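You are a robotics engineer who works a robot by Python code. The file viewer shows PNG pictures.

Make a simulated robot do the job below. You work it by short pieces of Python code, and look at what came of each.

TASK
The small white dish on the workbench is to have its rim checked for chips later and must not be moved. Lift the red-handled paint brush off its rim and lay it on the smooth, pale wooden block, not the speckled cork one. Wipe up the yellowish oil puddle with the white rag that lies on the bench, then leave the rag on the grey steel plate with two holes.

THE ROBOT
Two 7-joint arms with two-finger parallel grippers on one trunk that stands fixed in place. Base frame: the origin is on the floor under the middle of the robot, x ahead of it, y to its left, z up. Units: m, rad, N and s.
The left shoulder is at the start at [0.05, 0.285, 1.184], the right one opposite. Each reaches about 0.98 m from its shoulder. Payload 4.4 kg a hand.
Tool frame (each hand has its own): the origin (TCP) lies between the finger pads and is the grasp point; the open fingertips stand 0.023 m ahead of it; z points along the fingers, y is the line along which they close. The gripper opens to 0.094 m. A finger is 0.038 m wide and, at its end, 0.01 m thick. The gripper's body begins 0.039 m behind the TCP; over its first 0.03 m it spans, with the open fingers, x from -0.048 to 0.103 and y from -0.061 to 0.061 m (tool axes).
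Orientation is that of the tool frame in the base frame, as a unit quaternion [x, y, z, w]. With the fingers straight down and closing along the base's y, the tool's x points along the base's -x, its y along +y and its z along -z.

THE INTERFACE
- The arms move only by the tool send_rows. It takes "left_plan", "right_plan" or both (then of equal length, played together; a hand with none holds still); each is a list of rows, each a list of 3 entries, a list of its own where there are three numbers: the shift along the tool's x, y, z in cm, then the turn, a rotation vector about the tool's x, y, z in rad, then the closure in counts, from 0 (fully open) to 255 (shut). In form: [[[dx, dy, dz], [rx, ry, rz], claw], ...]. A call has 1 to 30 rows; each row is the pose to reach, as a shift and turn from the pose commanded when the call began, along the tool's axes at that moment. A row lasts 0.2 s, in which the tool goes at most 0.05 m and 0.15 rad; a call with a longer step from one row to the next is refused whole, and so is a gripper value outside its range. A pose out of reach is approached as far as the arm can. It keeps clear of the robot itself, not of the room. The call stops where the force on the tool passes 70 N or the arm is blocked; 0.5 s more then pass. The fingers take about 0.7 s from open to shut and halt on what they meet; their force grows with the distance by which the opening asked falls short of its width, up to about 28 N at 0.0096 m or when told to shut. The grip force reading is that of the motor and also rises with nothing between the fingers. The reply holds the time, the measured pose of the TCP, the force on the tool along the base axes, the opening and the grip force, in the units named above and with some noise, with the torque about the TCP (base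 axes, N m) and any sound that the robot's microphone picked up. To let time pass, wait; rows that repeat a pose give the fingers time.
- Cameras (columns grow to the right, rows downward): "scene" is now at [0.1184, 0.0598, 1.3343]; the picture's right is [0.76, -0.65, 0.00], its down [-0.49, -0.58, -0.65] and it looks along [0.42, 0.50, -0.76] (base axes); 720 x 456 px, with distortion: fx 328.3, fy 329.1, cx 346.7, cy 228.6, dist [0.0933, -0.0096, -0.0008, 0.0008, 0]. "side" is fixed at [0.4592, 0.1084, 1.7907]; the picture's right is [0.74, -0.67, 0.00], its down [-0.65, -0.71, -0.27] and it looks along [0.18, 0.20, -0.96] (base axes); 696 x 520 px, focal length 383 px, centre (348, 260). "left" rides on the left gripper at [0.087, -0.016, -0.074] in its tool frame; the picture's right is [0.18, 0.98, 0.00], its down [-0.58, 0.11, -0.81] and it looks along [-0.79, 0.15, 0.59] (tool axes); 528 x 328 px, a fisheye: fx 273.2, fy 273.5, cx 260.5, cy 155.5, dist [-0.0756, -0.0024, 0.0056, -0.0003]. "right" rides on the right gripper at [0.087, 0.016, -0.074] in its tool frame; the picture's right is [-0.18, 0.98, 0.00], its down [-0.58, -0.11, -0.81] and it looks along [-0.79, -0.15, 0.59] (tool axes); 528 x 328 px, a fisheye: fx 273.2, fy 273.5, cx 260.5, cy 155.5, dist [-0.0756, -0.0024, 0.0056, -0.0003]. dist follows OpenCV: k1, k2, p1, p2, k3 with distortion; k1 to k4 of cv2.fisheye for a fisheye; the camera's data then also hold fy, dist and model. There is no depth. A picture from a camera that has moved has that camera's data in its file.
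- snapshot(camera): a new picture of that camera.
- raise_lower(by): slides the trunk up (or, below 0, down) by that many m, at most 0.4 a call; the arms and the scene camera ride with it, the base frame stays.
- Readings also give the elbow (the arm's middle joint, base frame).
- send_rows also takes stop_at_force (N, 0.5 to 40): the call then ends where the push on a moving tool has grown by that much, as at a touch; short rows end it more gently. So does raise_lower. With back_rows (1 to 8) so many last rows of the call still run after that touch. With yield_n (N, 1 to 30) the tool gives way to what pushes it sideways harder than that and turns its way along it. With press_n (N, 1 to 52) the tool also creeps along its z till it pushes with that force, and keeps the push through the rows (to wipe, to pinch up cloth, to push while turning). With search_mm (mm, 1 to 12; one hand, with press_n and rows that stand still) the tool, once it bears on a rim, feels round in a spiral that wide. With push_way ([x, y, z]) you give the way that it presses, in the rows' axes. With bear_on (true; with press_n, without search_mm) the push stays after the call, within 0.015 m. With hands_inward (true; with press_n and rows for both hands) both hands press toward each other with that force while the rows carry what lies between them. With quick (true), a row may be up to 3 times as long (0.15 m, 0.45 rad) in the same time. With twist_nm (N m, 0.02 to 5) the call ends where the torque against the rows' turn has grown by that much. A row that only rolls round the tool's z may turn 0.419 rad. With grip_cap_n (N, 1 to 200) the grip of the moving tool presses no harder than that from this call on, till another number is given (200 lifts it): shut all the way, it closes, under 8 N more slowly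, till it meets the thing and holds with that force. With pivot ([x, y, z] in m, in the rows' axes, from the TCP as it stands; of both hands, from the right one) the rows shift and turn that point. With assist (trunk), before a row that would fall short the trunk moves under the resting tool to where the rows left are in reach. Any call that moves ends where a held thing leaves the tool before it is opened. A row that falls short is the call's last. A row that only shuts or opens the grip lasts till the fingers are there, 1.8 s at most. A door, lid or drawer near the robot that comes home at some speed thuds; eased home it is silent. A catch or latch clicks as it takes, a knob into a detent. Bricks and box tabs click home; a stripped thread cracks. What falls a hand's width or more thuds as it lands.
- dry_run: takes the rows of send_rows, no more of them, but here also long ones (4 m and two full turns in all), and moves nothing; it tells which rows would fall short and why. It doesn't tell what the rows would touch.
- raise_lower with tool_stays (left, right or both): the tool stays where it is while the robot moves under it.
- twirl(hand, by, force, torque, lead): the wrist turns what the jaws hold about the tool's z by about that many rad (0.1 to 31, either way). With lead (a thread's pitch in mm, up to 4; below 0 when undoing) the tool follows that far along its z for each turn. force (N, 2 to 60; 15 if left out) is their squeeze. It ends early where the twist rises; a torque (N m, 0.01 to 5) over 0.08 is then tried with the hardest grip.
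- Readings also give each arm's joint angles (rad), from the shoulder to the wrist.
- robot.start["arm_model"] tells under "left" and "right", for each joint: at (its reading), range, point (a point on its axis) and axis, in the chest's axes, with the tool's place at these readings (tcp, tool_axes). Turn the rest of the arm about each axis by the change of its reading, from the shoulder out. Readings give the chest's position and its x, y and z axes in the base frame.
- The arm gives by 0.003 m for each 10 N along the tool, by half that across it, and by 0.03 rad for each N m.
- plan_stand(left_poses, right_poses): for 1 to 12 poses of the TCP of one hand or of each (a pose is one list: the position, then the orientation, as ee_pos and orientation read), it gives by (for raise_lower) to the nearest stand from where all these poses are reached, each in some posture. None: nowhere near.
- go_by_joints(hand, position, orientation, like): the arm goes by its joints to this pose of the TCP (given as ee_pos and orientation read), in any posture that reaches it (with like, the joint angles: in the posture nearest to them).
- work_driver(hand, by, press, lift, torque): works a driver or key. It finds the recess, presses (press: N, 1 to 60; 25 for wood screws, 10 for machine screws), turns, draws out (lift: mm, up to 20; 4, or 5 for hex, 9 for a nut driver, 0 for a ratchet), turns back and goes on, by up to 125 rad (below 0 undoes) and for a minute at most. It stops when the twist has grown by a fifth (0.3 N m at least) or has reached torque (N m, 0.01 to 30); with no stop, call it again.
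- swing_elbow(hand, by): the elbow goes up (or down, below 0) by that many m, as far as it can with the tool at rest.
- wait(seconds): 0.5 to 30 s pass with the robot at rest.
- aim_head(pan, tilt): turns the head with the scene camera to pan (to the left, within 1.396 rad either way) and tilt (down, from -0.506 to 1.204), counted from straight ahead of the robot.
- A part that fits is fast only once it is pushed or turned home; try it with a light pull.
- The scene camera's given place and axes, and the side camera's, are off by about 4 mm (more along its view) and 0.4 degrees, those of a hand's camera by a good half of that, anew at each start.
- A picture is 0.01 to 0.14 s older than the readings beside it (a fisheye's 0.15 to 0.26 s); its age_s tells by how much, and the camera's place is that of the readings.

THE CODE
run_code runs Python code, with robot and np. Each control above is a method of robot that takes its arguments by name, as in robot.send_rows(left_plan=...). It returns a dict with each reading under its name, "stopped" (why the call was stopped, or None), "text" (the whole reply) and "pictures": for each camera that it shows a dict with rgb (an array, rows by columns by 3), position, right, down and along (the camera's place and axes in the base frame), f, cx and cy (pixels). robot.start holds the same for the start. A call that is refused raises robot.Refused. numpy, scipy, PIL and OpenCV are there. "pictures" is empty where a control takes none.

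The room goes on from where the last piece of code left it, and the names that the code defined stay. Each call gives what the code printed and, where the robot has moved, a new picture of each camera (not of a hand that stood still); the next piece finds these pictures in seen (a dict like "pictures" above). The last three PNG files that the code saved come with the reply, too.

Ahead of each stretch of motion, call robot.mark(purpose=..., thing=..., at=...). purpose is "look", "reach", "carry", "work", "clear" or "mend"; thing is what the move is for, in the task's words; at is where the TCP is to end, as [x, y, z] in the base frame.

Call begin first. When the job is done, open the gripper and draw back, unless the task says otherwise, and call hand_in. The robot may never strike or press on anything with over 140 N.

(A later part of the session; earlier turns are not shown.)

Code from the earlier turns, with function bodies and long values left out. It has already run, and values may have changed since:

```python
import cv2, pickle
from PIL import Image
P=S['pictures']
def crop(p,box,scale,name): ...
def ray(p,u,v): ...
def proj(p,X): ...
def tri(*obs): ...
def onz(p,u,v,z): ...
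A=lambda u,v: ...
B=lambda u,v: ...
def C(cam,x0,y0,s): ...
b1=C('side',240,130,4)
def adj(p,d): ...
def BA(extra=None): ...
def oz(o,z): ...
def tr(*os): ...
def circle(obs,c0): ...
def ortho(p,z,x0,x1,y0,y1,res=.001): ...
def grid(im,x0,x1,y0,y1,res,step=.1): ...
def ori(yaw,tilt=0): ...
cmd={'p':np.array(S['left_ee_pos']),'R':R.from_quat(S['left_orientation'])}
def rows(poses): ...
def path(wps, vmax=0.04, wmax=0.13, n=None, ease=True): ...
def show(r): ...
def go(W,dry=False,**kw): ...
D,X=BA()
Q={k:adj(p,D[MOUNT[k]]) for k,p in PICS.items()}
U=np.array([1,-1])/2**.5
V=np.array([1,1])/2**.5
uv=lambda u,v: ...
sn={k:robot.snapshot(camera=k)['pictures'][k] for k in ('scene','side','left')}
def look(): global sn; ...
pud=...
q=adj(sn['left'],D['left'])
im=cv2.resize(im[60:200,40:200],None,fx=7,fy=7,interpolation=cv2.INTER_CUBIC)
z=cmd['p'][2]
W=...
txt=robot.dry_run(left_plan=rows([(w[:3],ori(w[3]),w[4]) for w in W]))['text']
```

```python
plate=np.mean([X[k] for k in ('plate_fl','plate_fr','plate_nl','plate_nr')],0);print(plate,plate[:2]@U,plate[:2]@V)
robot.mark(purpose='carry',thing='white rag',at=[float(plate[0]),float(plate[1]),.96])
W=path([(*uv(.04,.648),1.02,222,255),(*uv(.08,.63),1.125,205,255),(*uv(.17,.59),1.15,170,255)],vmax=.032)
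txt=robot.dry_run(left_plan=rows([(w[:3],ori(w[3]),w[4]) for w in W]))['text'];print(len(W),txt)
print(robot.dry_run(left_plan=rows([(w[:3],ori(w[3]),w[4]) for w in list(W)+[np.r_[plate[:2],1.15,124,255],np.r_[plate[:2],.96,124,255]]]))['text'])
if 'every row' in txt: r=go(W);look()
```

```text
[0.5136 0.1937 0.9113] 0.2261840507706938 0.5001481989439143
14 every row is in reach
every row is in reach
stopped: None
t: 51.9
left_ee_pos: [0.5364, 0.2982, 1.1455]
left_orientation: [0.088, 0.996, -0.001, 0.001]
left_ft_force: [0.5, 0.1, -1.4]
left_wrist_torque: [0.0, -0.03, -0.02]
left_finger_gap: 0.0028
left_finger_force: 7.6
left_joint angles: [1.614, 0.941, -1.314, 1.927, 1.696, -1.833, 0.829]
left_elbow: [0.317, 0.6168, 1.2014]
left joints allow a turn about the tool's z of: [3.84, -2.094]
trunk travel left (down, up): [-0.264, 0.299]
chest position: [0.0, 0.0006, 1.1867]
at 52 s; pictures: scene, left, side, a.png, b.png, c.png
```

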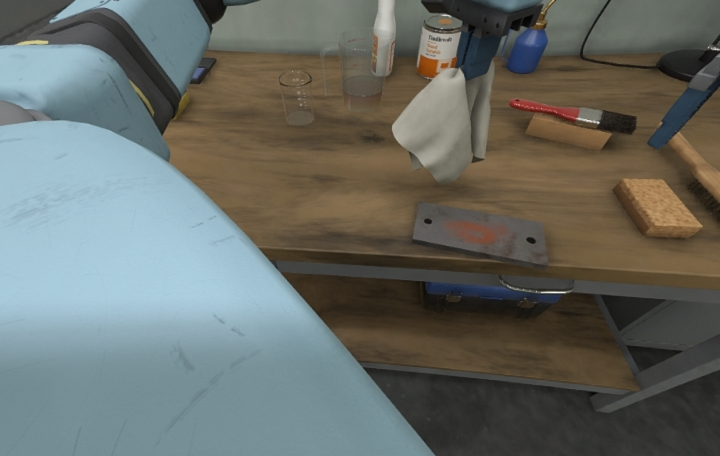

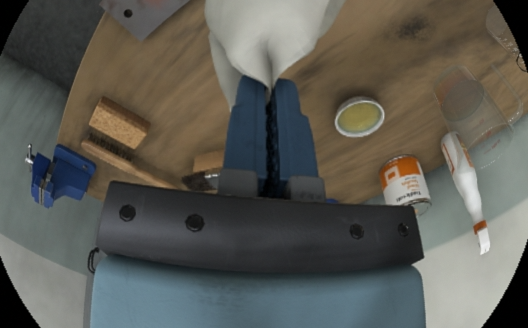

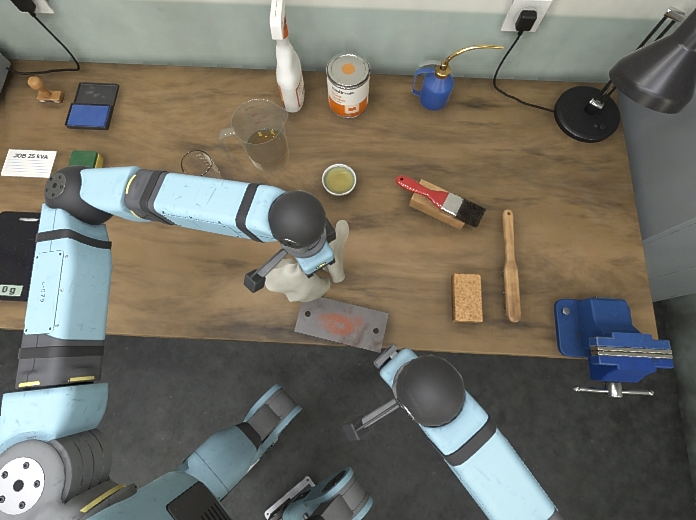

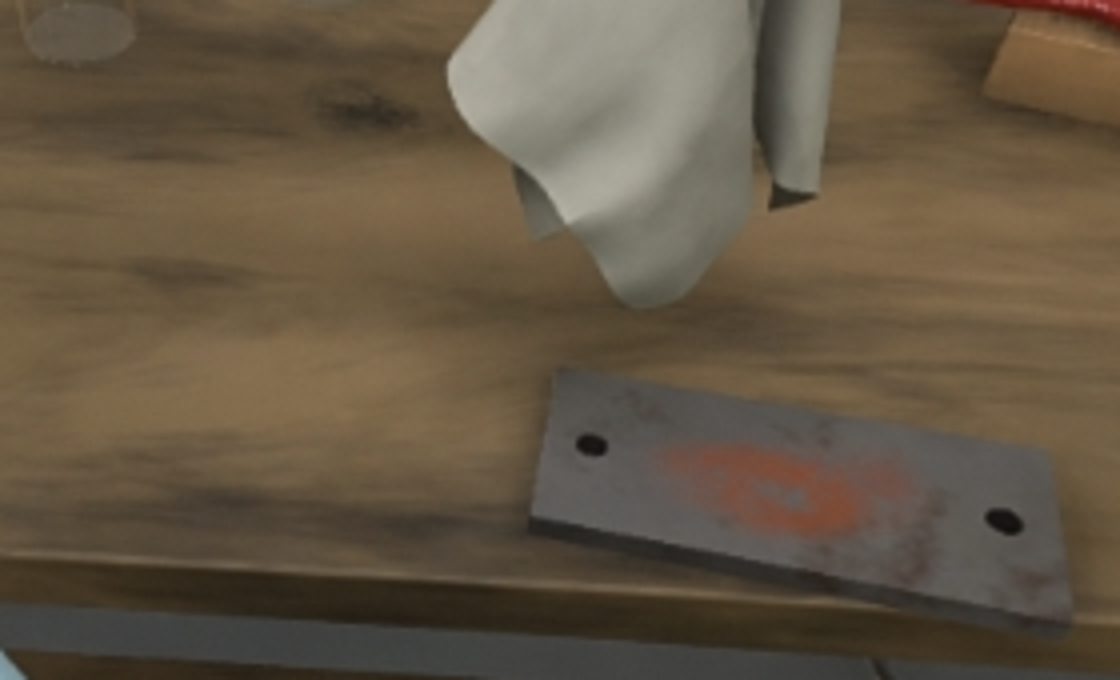

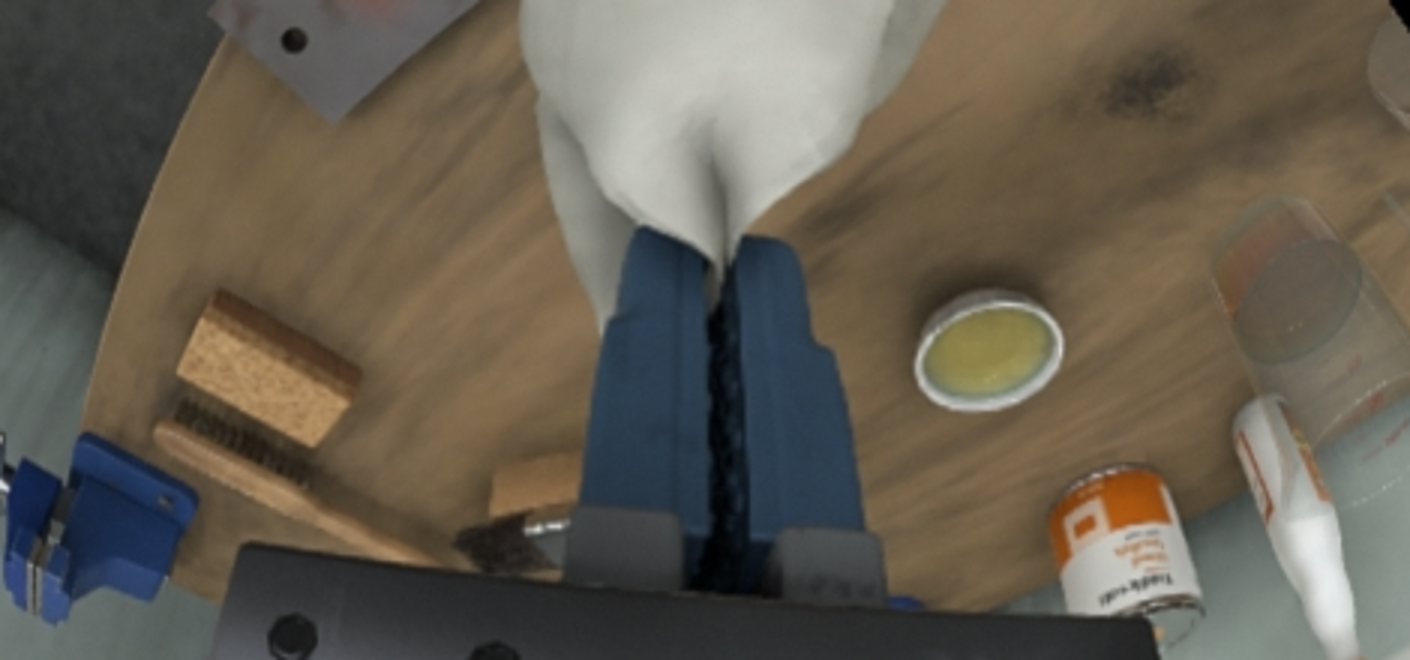

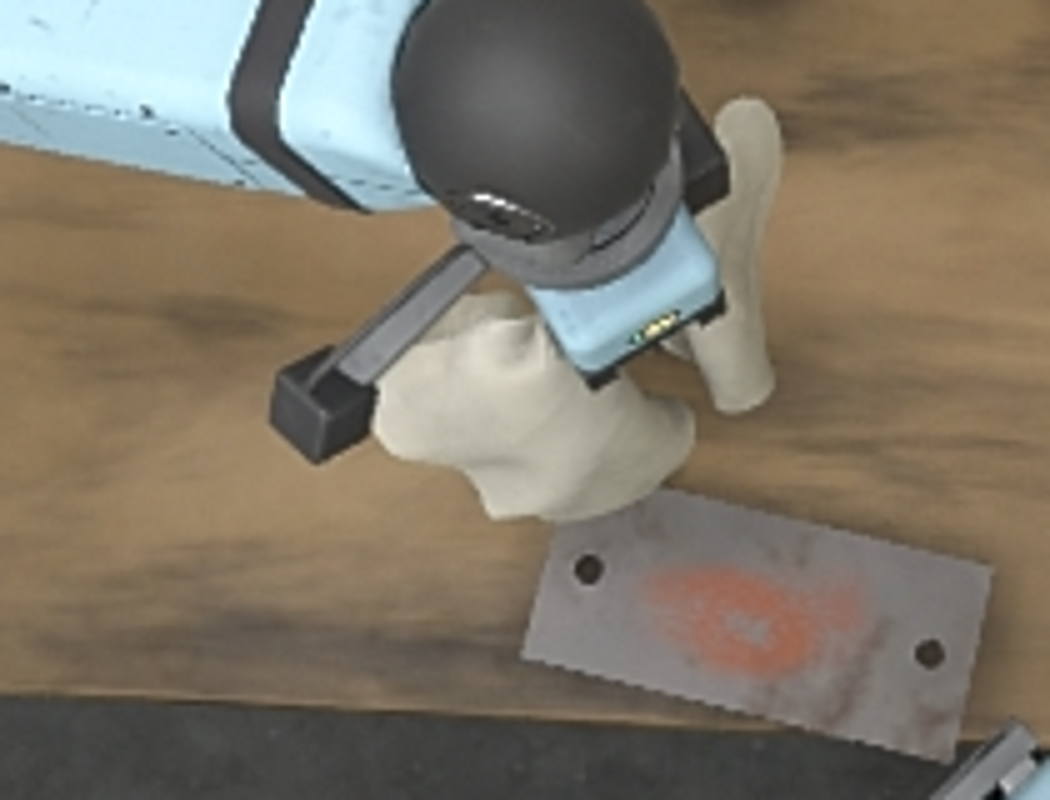

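```python
def avg(c,n=6):
    ps=[robot.snapshot(camera=c)['pictures'][c] for i in range(n)];p=dict(ps[-1]);p['rgb']=np.mean([x['rgb'] for x in ps],0).astype(np.uint8);return p
sc=avg('scene');sd=avg('side',3)
bx=(.39,.59,.29,.49)
o0=ortho(Q['scene'],.901,*bx,res=.0004);o1=ortho(adj(sc,D['scene']),.901,*bx,res=.0004)
im=np.hstack([o0,o1]).astype(float)
ch=cv2.GaussianBlur((im[...,1]/im[...,0]).astype(np.float32),(0,0),2);m=np.median(ch)
ch=np.clip((ch-m)*1500+128,0,255).astype(np.uint8)
Image.fromarray(np.vstack([np.clip((im-50)*2,0,255).astype(np.uint8),np.dstack([ch]*3)])).save('a.png')
crop(sc,(360,20,560,270),4,'b.png');crop(sd,(230,180,400,360),5,'c.png')
```

```text
at 54 s; pictures: a.png, b.png, c.png
```

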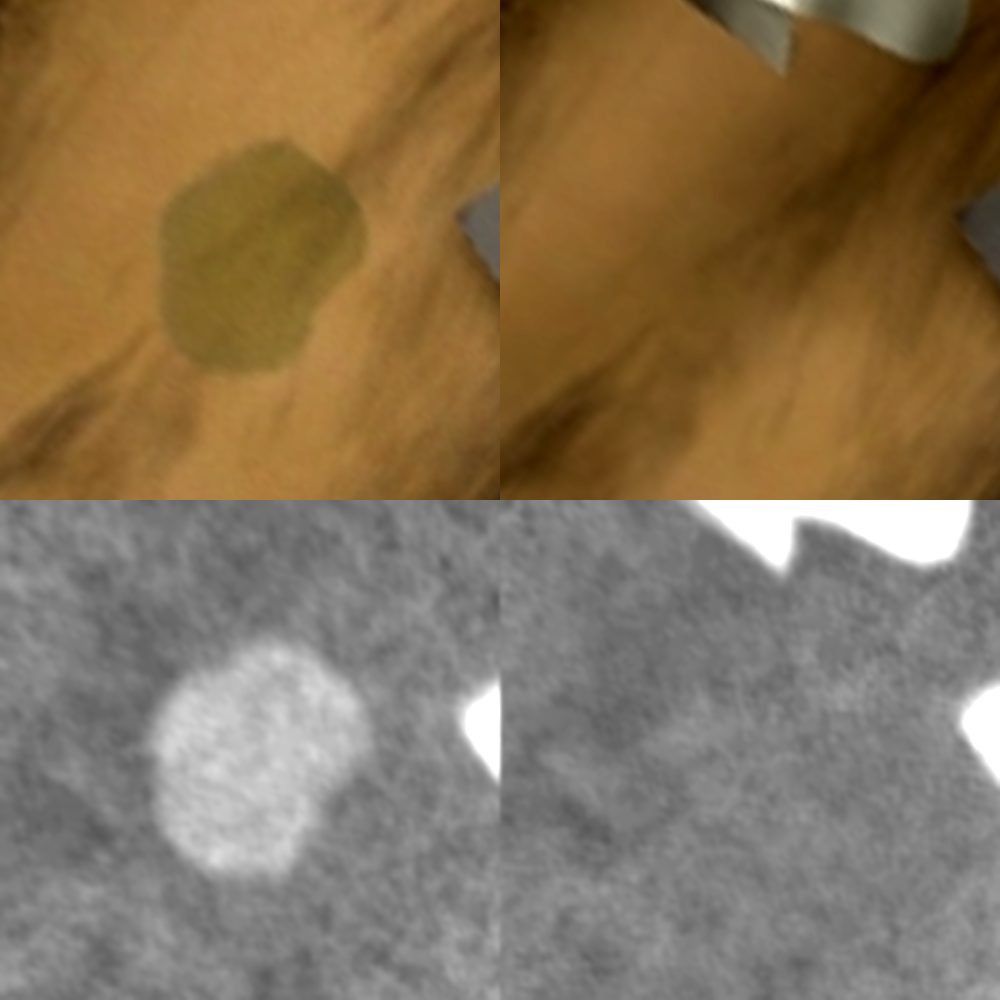

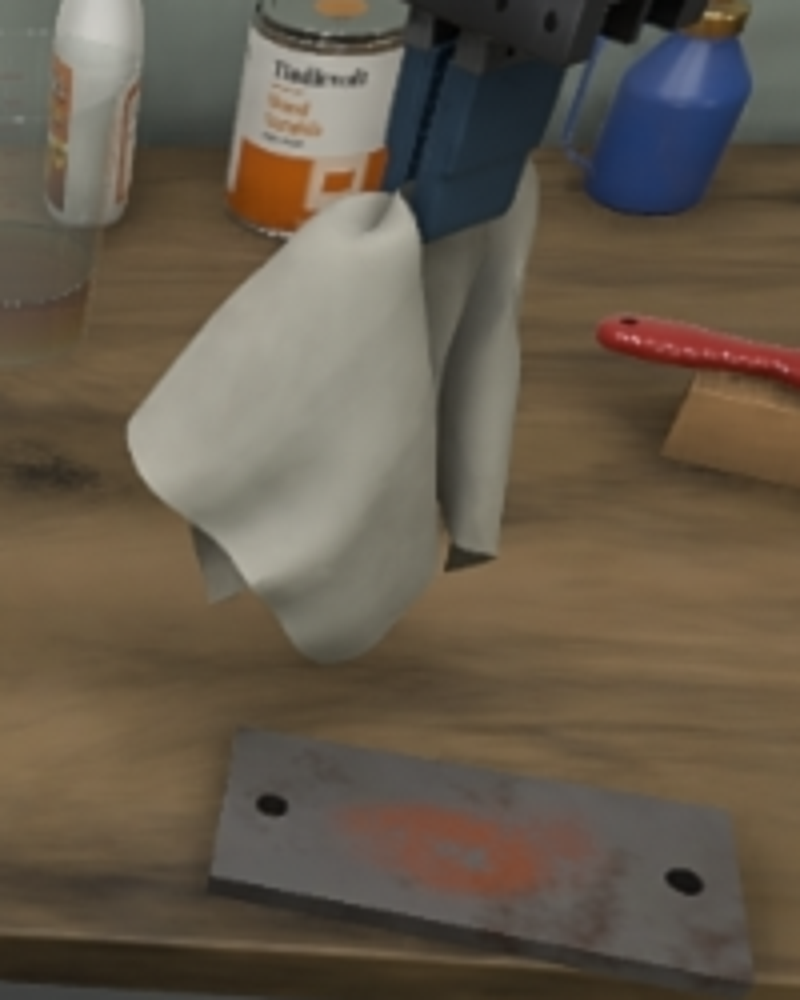

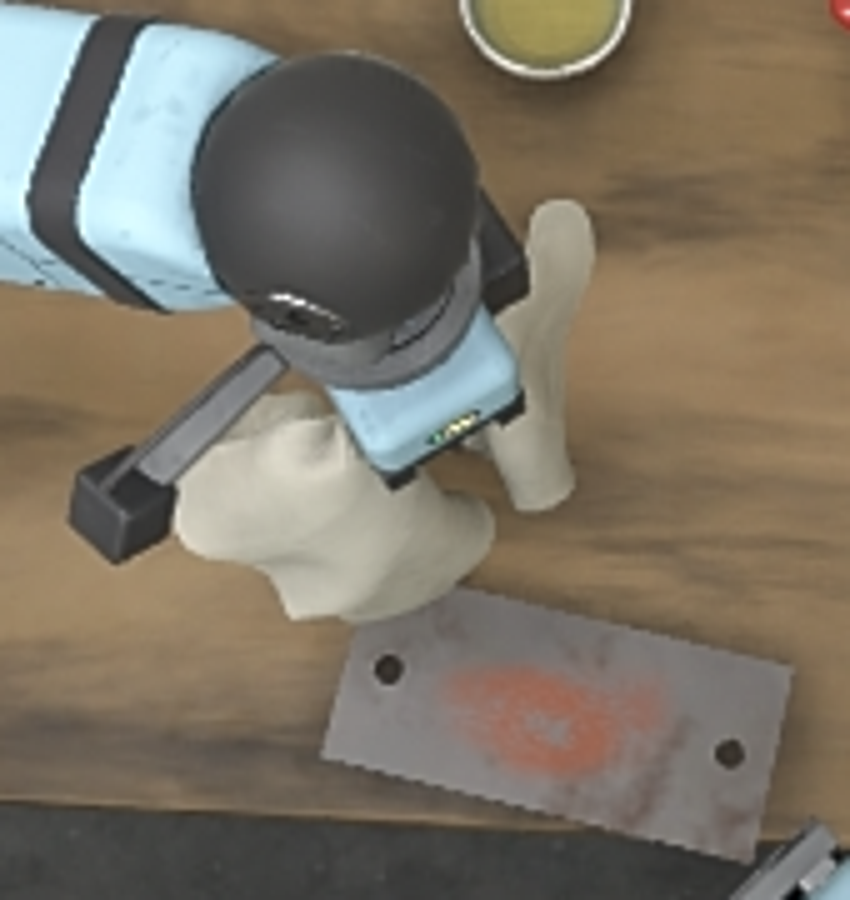

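```python
cmd['p']=np.array(r['left_ee_pos'])
pa=(X['hole1']-X['hole2'])[:2];pa/=np.linalg.norm(pa);pn=np.array([pa[1],-pa[0]]);print(pa,pn)
c1=plate[:2]+.012*pa+.01*pn
robot.mark(purpose='carry',thing='white rag',at=[float(plate[0]),float(plate[1]),.96])
W=path([(*c1,1.105,124,255)],vmax=.018)
txt=robot.dry_run(left_plan=rows([(w[:3],ori(w[3]),w[4]) for w in W]))['text'];print(len(W),txt)
if 'every row' in txt: r=go(W)
def look2():
    global sc,sd
    sc=avg('scene',1);sd=avg('side',1)
    crop(sc,(380,50,640,300),4,'b.png');crop(sd,(250,220,450,400),5,'c.png')
look2()
```

```text
[-0.5564  0.8309] [0.8309 0.5564]
9 every row is in reach
stopped: None
t: 56.4
left_ee_pos: [0.5157, 0.209, 1.106]
left_orientation: [0.469, 0.883, -0.003, -0.003]
left_ft_force: [-0.4, 0.1, -1.0]
left_wrist_torque: [0.01, 0.0, 0.01]
left_finger_gap: 0.0027
left_finger_force: 7.7
left_joint angles: [1.534, 0.785, -1.312, 1.995, 1.648, -1.792, 0.239]
left_elbow: [0.3632, 0.5682, 1.1779]
left joints allow a turn about the tool's z of: [3.142, -2.793]
trunk travel left (down, up): [-0.264, 0.299]
chest position: [-0.0001, 0.0006, 1.1866]
at 57 s; pictures: scene, left, side, b.png, c.png
```

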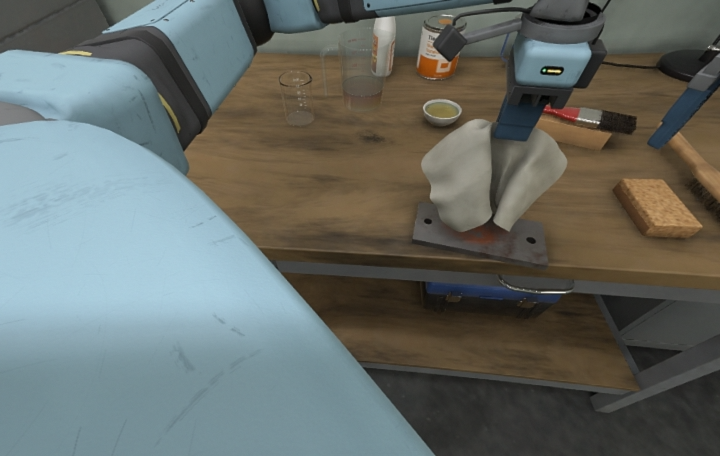

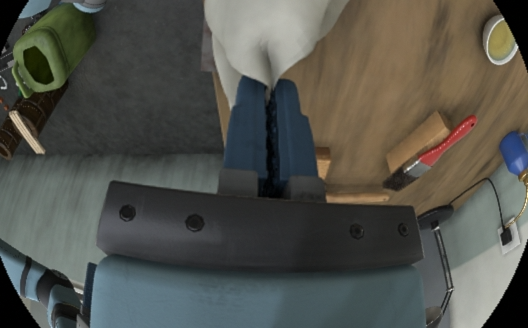

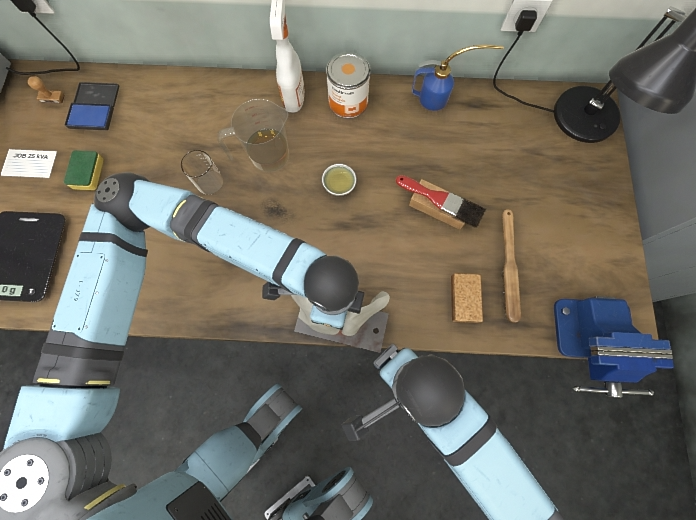

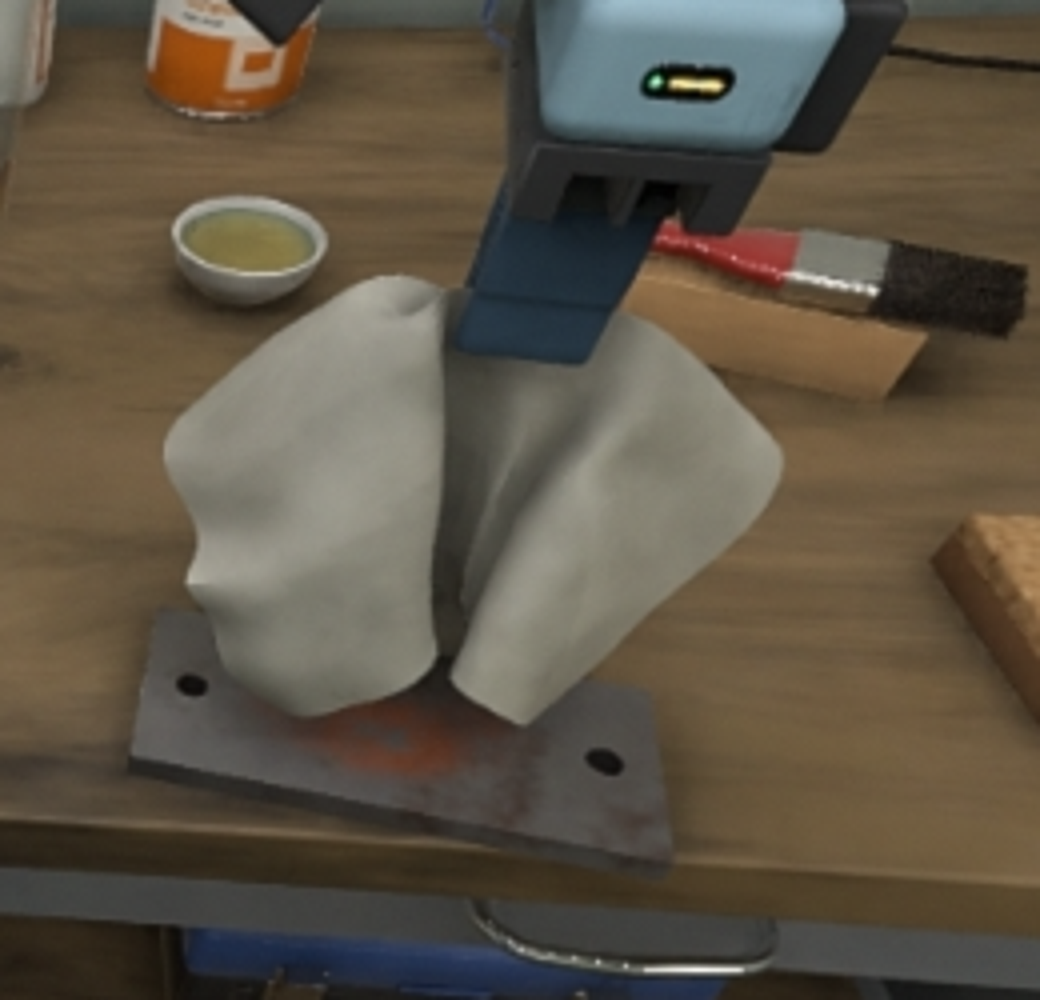

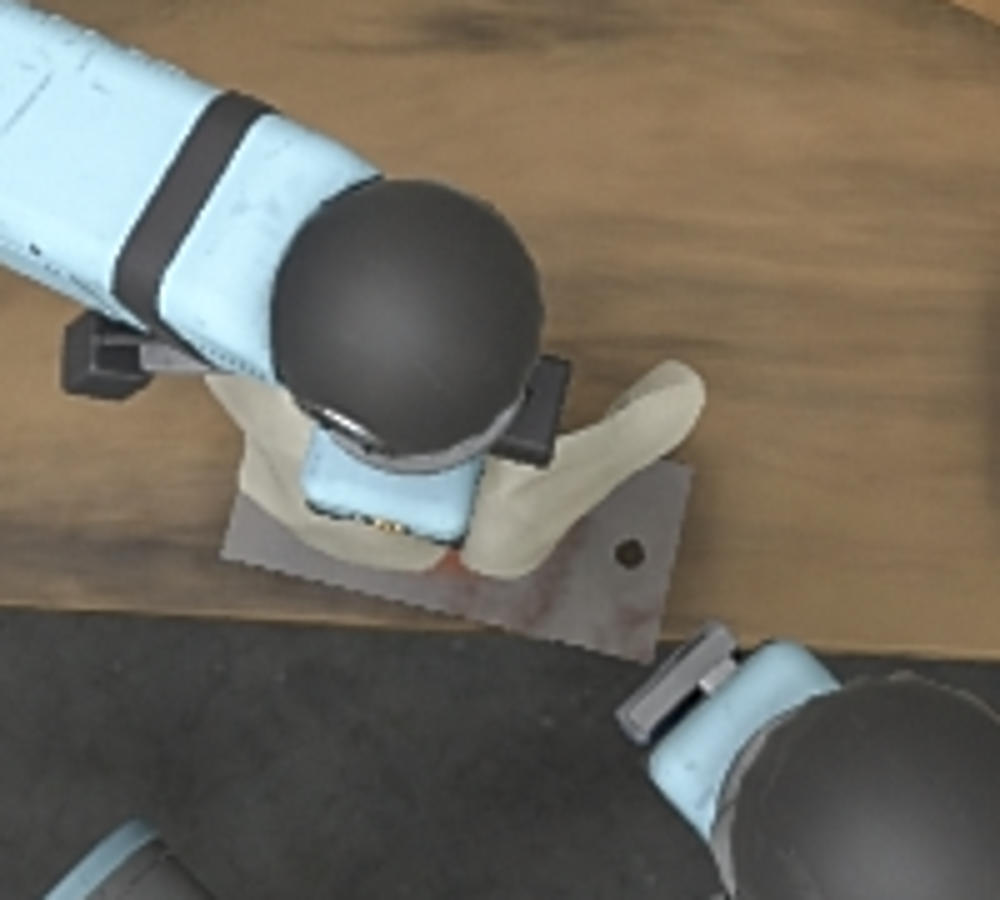

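```python
c2=plate[:2]+.005*pa-.004*pn
W=path([(*c2,1.08,124,255),(*c2,.975,124,255)],vmax=.015)
r=go(W);look2()
```

```text
stopped: None
t: 61.7
left_ee_pos: [0.5068, 0.1941, 0.9765]
left_orientation: [0.468, 0.884, -0.002, 0.0]
left_ft_force: [-0.2, 0.1, 0.4]
left_wrist_torque: [-0.04, -0.01, 0.0]
left_finger_gap: 0.0027
left_finger_force: 7.8
left_joint angles: [1.351, 0.78, -1.435, 2.026, 1.426, -1.62, 0.257]
left_elbow: [0.3557, 0.5663, 1.1206]
left joints allow a turn about the tool's z of: [3.142, -2.793]
trunk travel left (down, up): [-0.264, 0.299]
chest position: [-0.0003, 0.0005, 1.187]
at 62 s; pictures: scene, left, side, b.png, c.png
```

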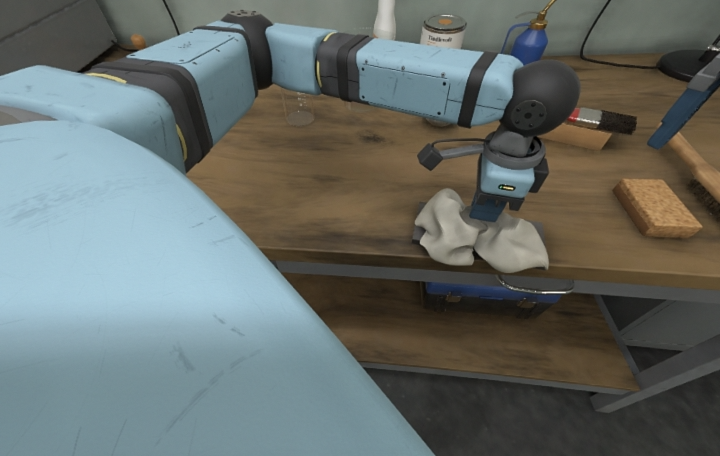

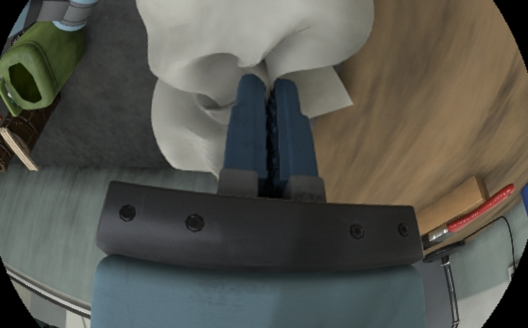

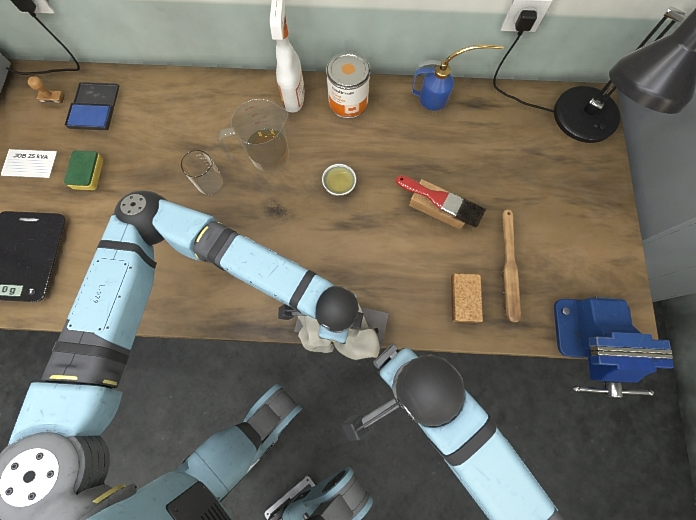

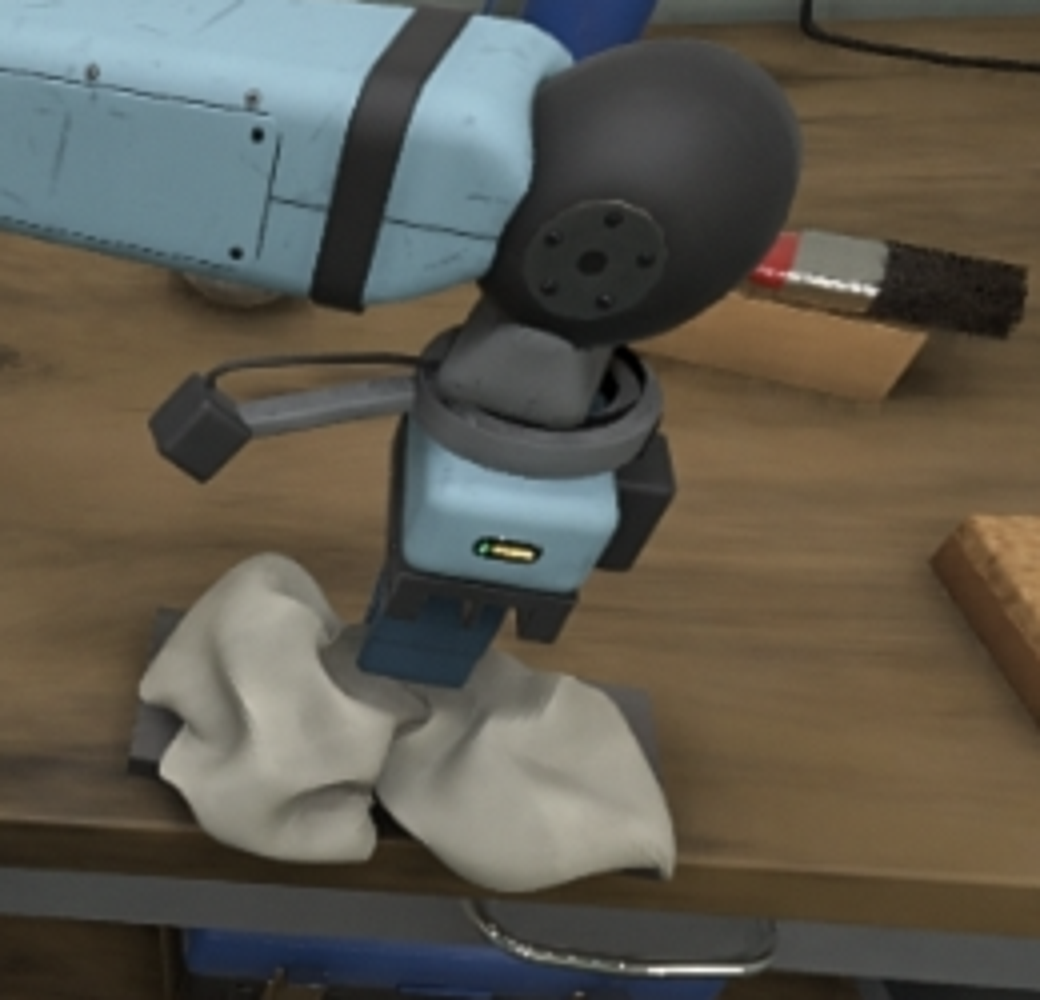

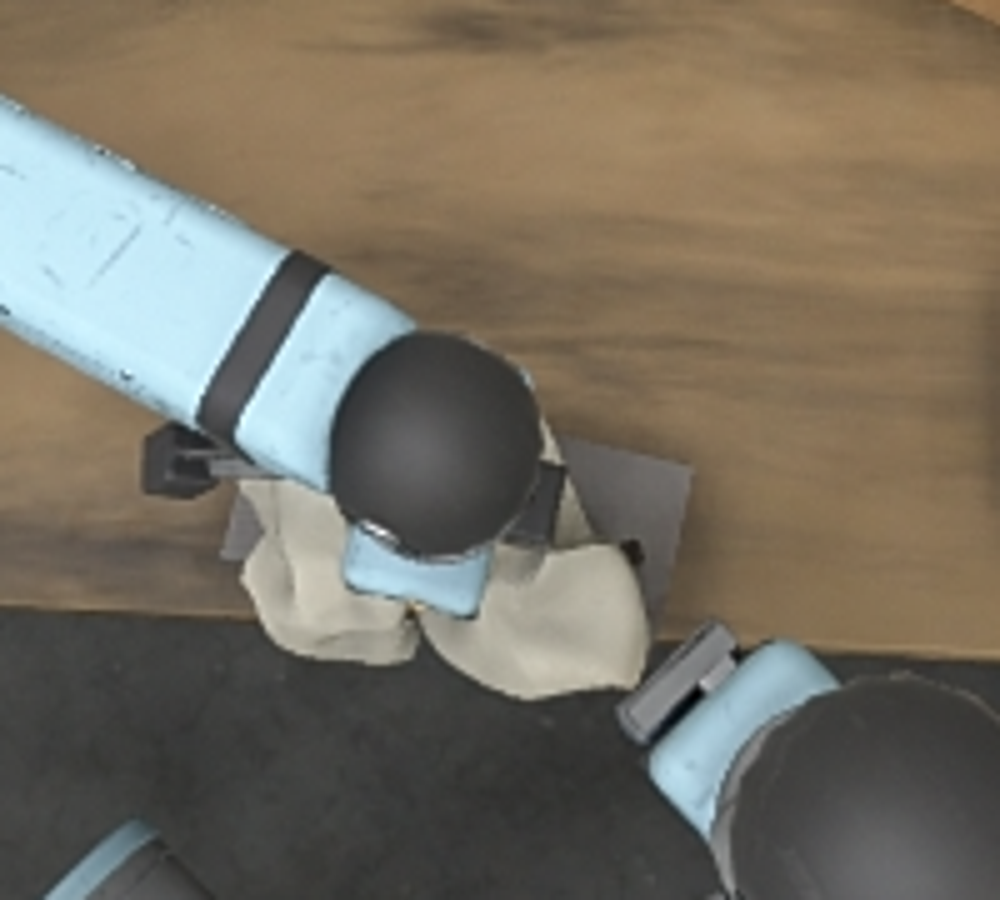

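```python
c3=plate[:2]+.003*pa+.017*pn
robot.mark(purpose='carry',thing='white rag',at=[float(c3[0]),float(c3[1]),.953])
W=path([(*(c2+.016*pn),.968,124,255),(*c3,.953,124,255)],vmax=.005)
r=go(W,stop_at_force=2.5);look2()
```

```text
stopped: None
t: 63.8
left_ee_pos: [0.5259, 0.2057, 0.9532]
left_orientation: [0.468, 0.884, -0.002, -0.001]
left_ft_force: [0.1, -0.5, 0.2]
left_wrist_torque: [0.0, 0.01, 0.02]
left_finger_gap: 0.0027
left_finger_force: 7.7
left_joint angles: [1.321, 0.782, -1.447, 1.967, 1.393, -1.588, 0.197]
left_elbow: [0.3531, 0.5678, 1.1103]
left joints allow a turn about the tool's z of: [3.142, -2.793]
trunk travel left (down, up): [-0.264, 0.299]
chest position: [-0.0002, 0.0005, 1.187]
at 64 s; pictures: scene, left, side, b.png, c.png
```

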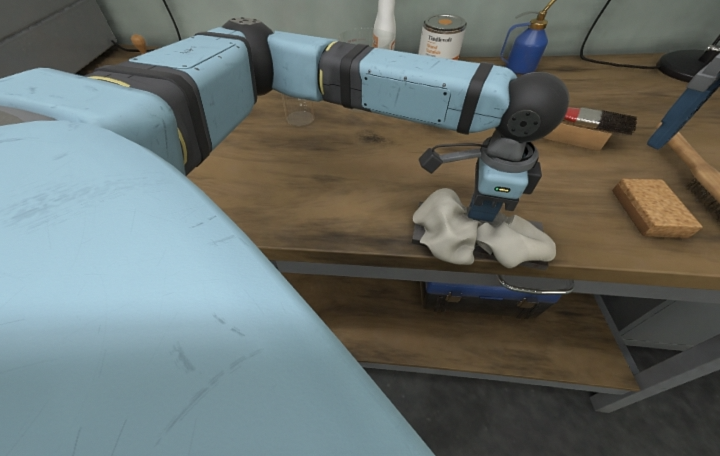

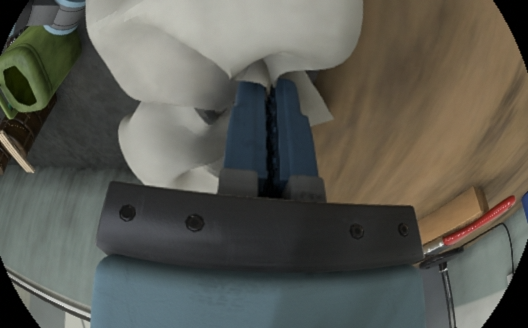

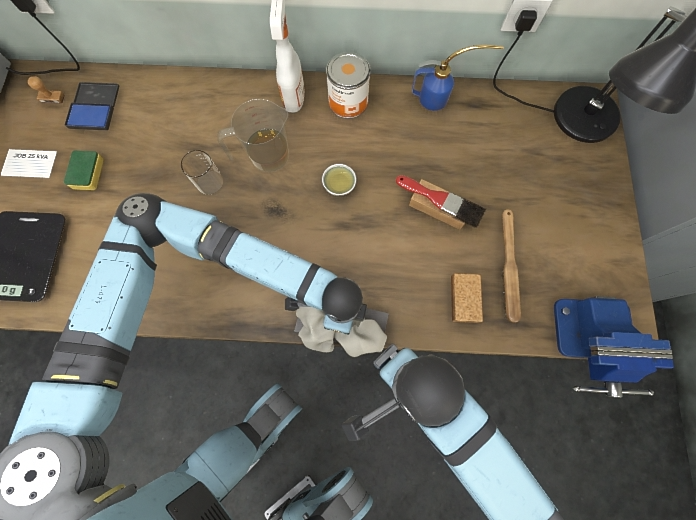

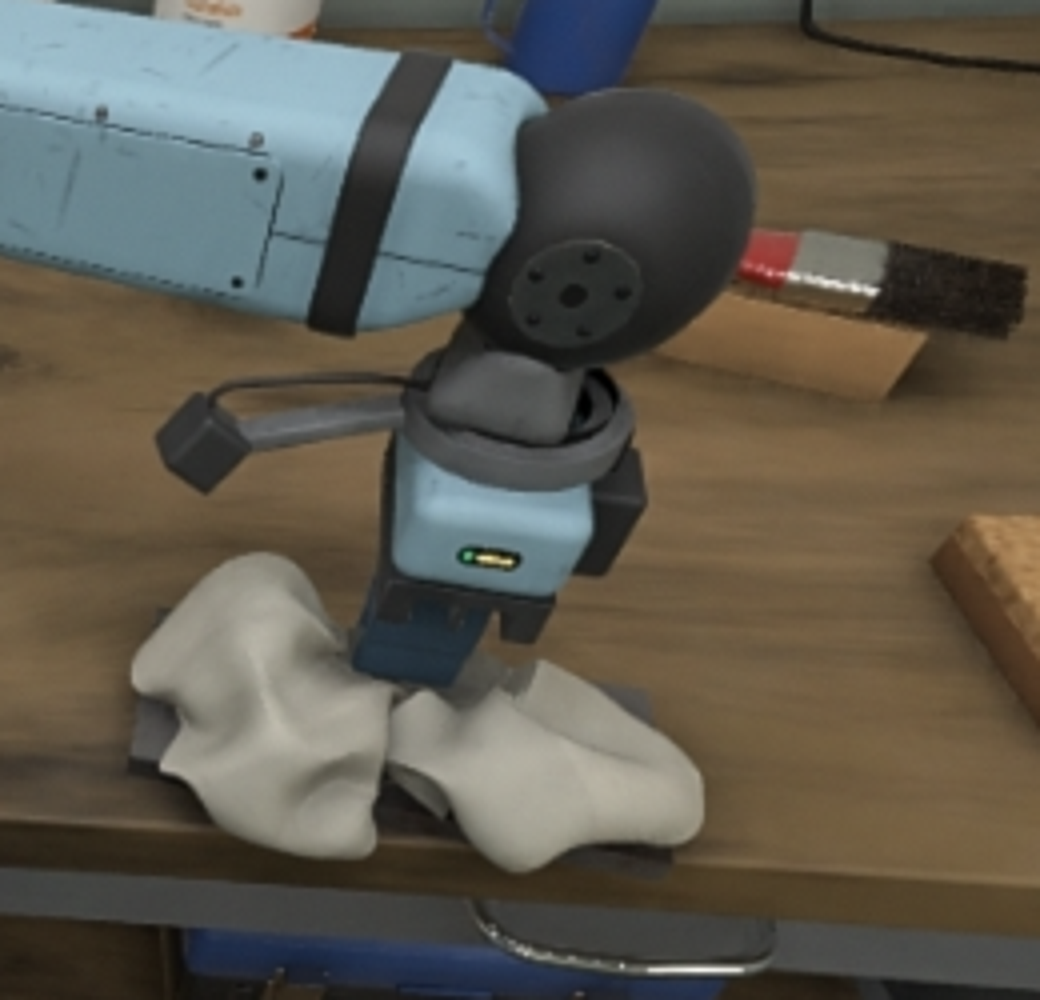

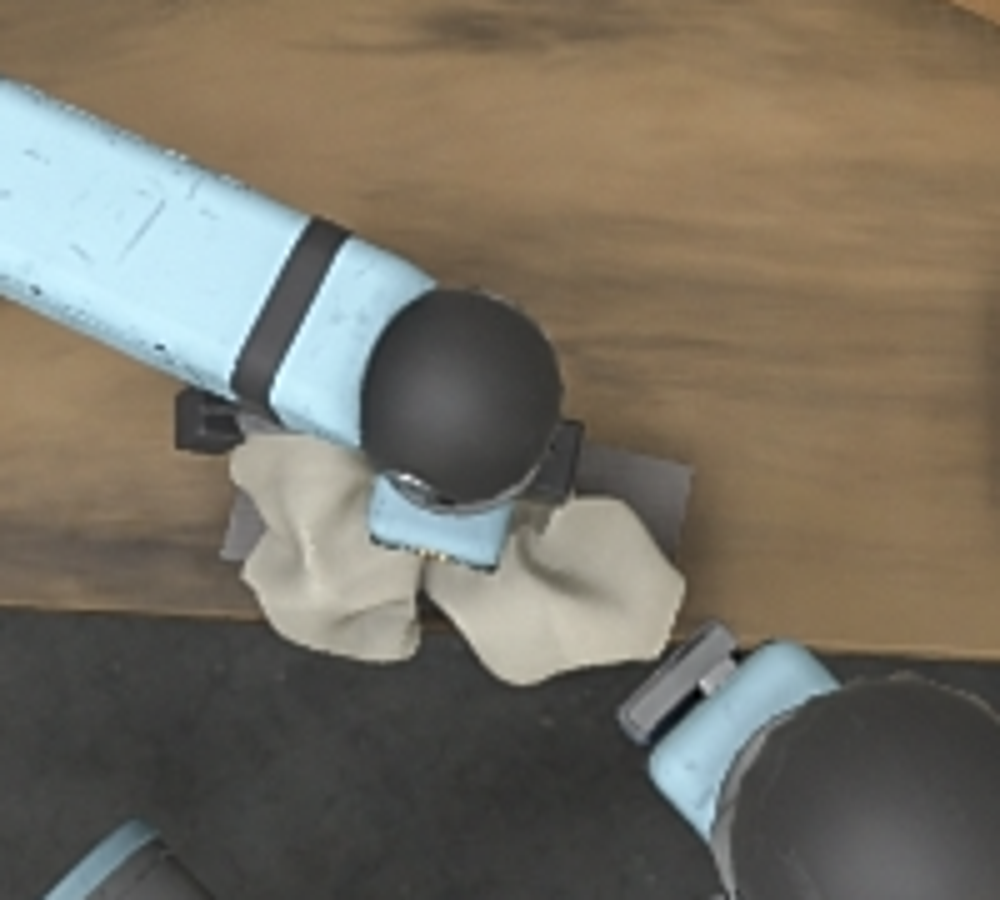

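```python
p0=cmd['p'].copy();e=np.r_[.006*pn,0]
end=np.array([.50,.32,1.13])
robot.mark(purpose='clear',thing='white rag',at=[float(v) for v in end])
W=[np.r_[p0+e*.3,124,225],np.r_[p0+e*.7,124,195],np.r_[p0+e+[0,0,.002],124,175]]
W+=[np.r_[p0+e+[0,0,dz],124,c] for dz,c in ((.008,170),(.02,170),(.04,165),(.065,150),(.095,110))]
W+=[np.r_[.527,.225,1.078,124,60],np.r_[.518,.255,1.103,124,15],np.r_[.508,.288,1.12,124,0],np.r_[.502,.31,1.128,124,0],np.r_[end,124,0]]
txt=robot.dry_run(left_plan=rows([(w[:3],ori(w[3]),w[4]) for w in W]))['text'];print(len(W),txt)
if 'every row' in txt: r=go(W)
look2()
```

```text
13 every row is in reach
stopped: None
t: 67.0
left_ee_pos: [0.4988, 0.3181, 1.1299]
left_orientation: [0.468, 0.884, -0.001, 0.001]
left_ft_force: [-0.1, 1.2, 0.3]
left_wrist_torque: [0.03, 0.02, -0.01]
left_finger_gap: 0.0938
left_finger_force: 0.1
left_joint angles: [1.548, 1.035, -1.26, 2.039, 1.696, -1.833, 0.042]
left_elbow: [0.2787, 0.6368, 1.1864]
left joints allow a turn about the tool's z of: [2.967, -2.967]
trunk travel left (down, up): [-0.264, 0.299]
chest position: [0.0, -0.0001, 1.1843]
at 67 s; pictures: scene, left, side, b.png, c.png
```

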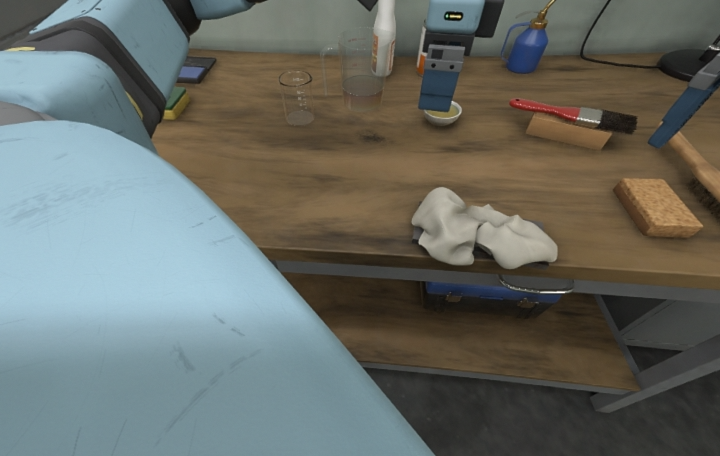

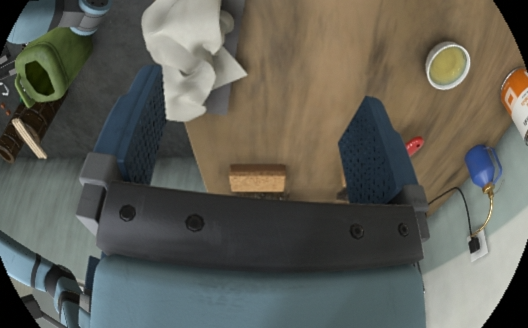

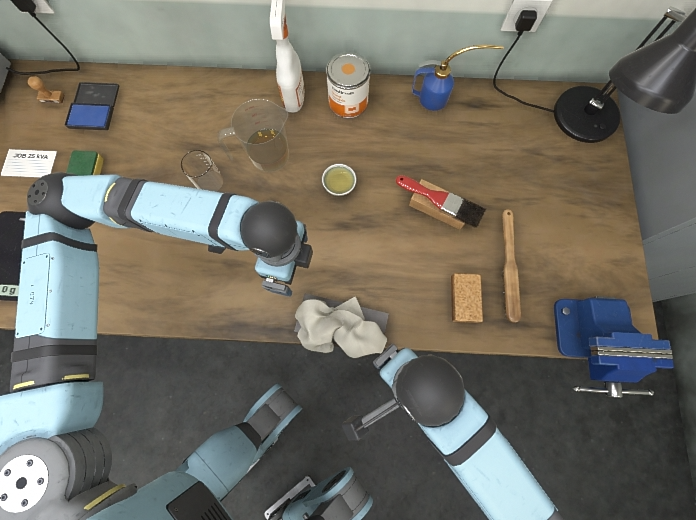

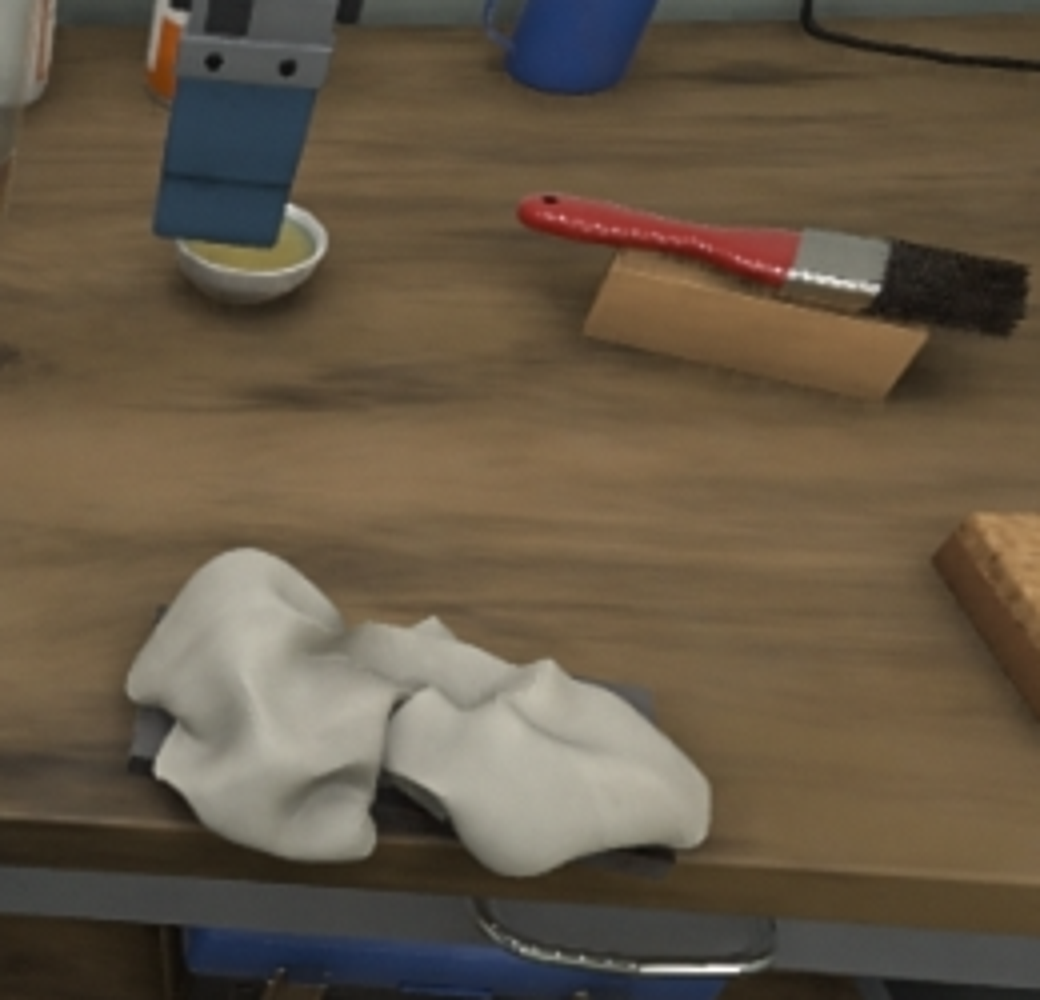

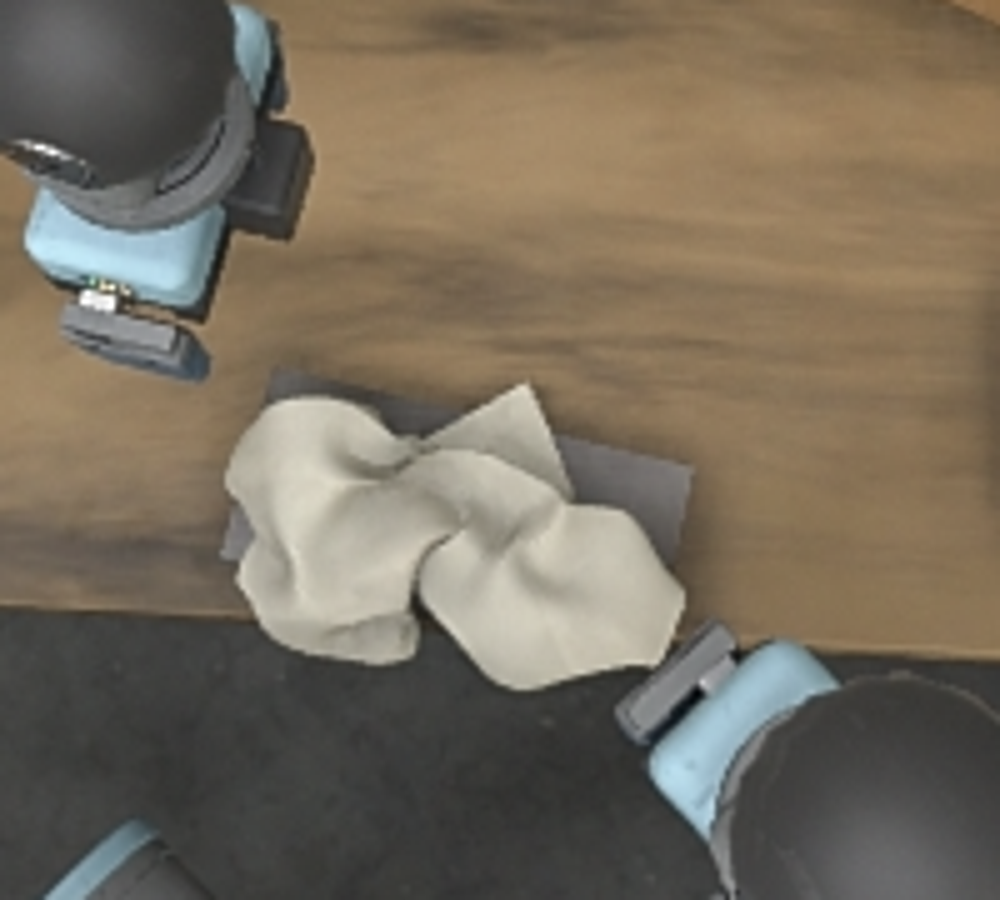

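```python
import time
def ragc(p):
    im=np.asarray(p['rgb']).astype(int)[285:365,285:392];m=(im[...,2]>125)&(im[...,0]>im[...,2]+8)&(im[...,0]-im[...,1]<16)
    m=cv2.morphologyEx(m.astype(np.uint8),cv2.MORPH_CLOSE,np.ones((5,5),np.uint8))>0
    v,u=np.nonzero(m);c=onz(Q['side'],u.mean()+285,v.mean()+285,.935)[:2]-plate[:2];return m.sum(),round(c@pa,4),round(c@pn,4)
print(ragc(sd));time.sleep(3);s2=avg('side',3);print(ragc(s2))
a=np.hstack([np.asarray(P['side']['rgb'])[150:210,305:375],s2['rgb'][150:210,305:375]]).astype(np.uint8)
a=cv2.resize(a,None,fx=8,fy=8,interpolation=cv2.INTER_CUBIC)
for o in (0,560): cv2.ellipse(a,(o+276,238),(131,122),0,0,360,(0,255,0),1)
Image.fromarray(a).save('a.png')
crop(avg('scene',4),(280,130,580,280),4,'b.png');crop(s2,(250,220,450,400),5,'c.png')
```

```text
(np.int64(3776), np.float64(0.0033), np.float64(-0.018))
(np.int64(3767), np.float64(0.0033), np.float64(-0.0181))
at 67 s; pictures: a.png, b.png, c.png
```

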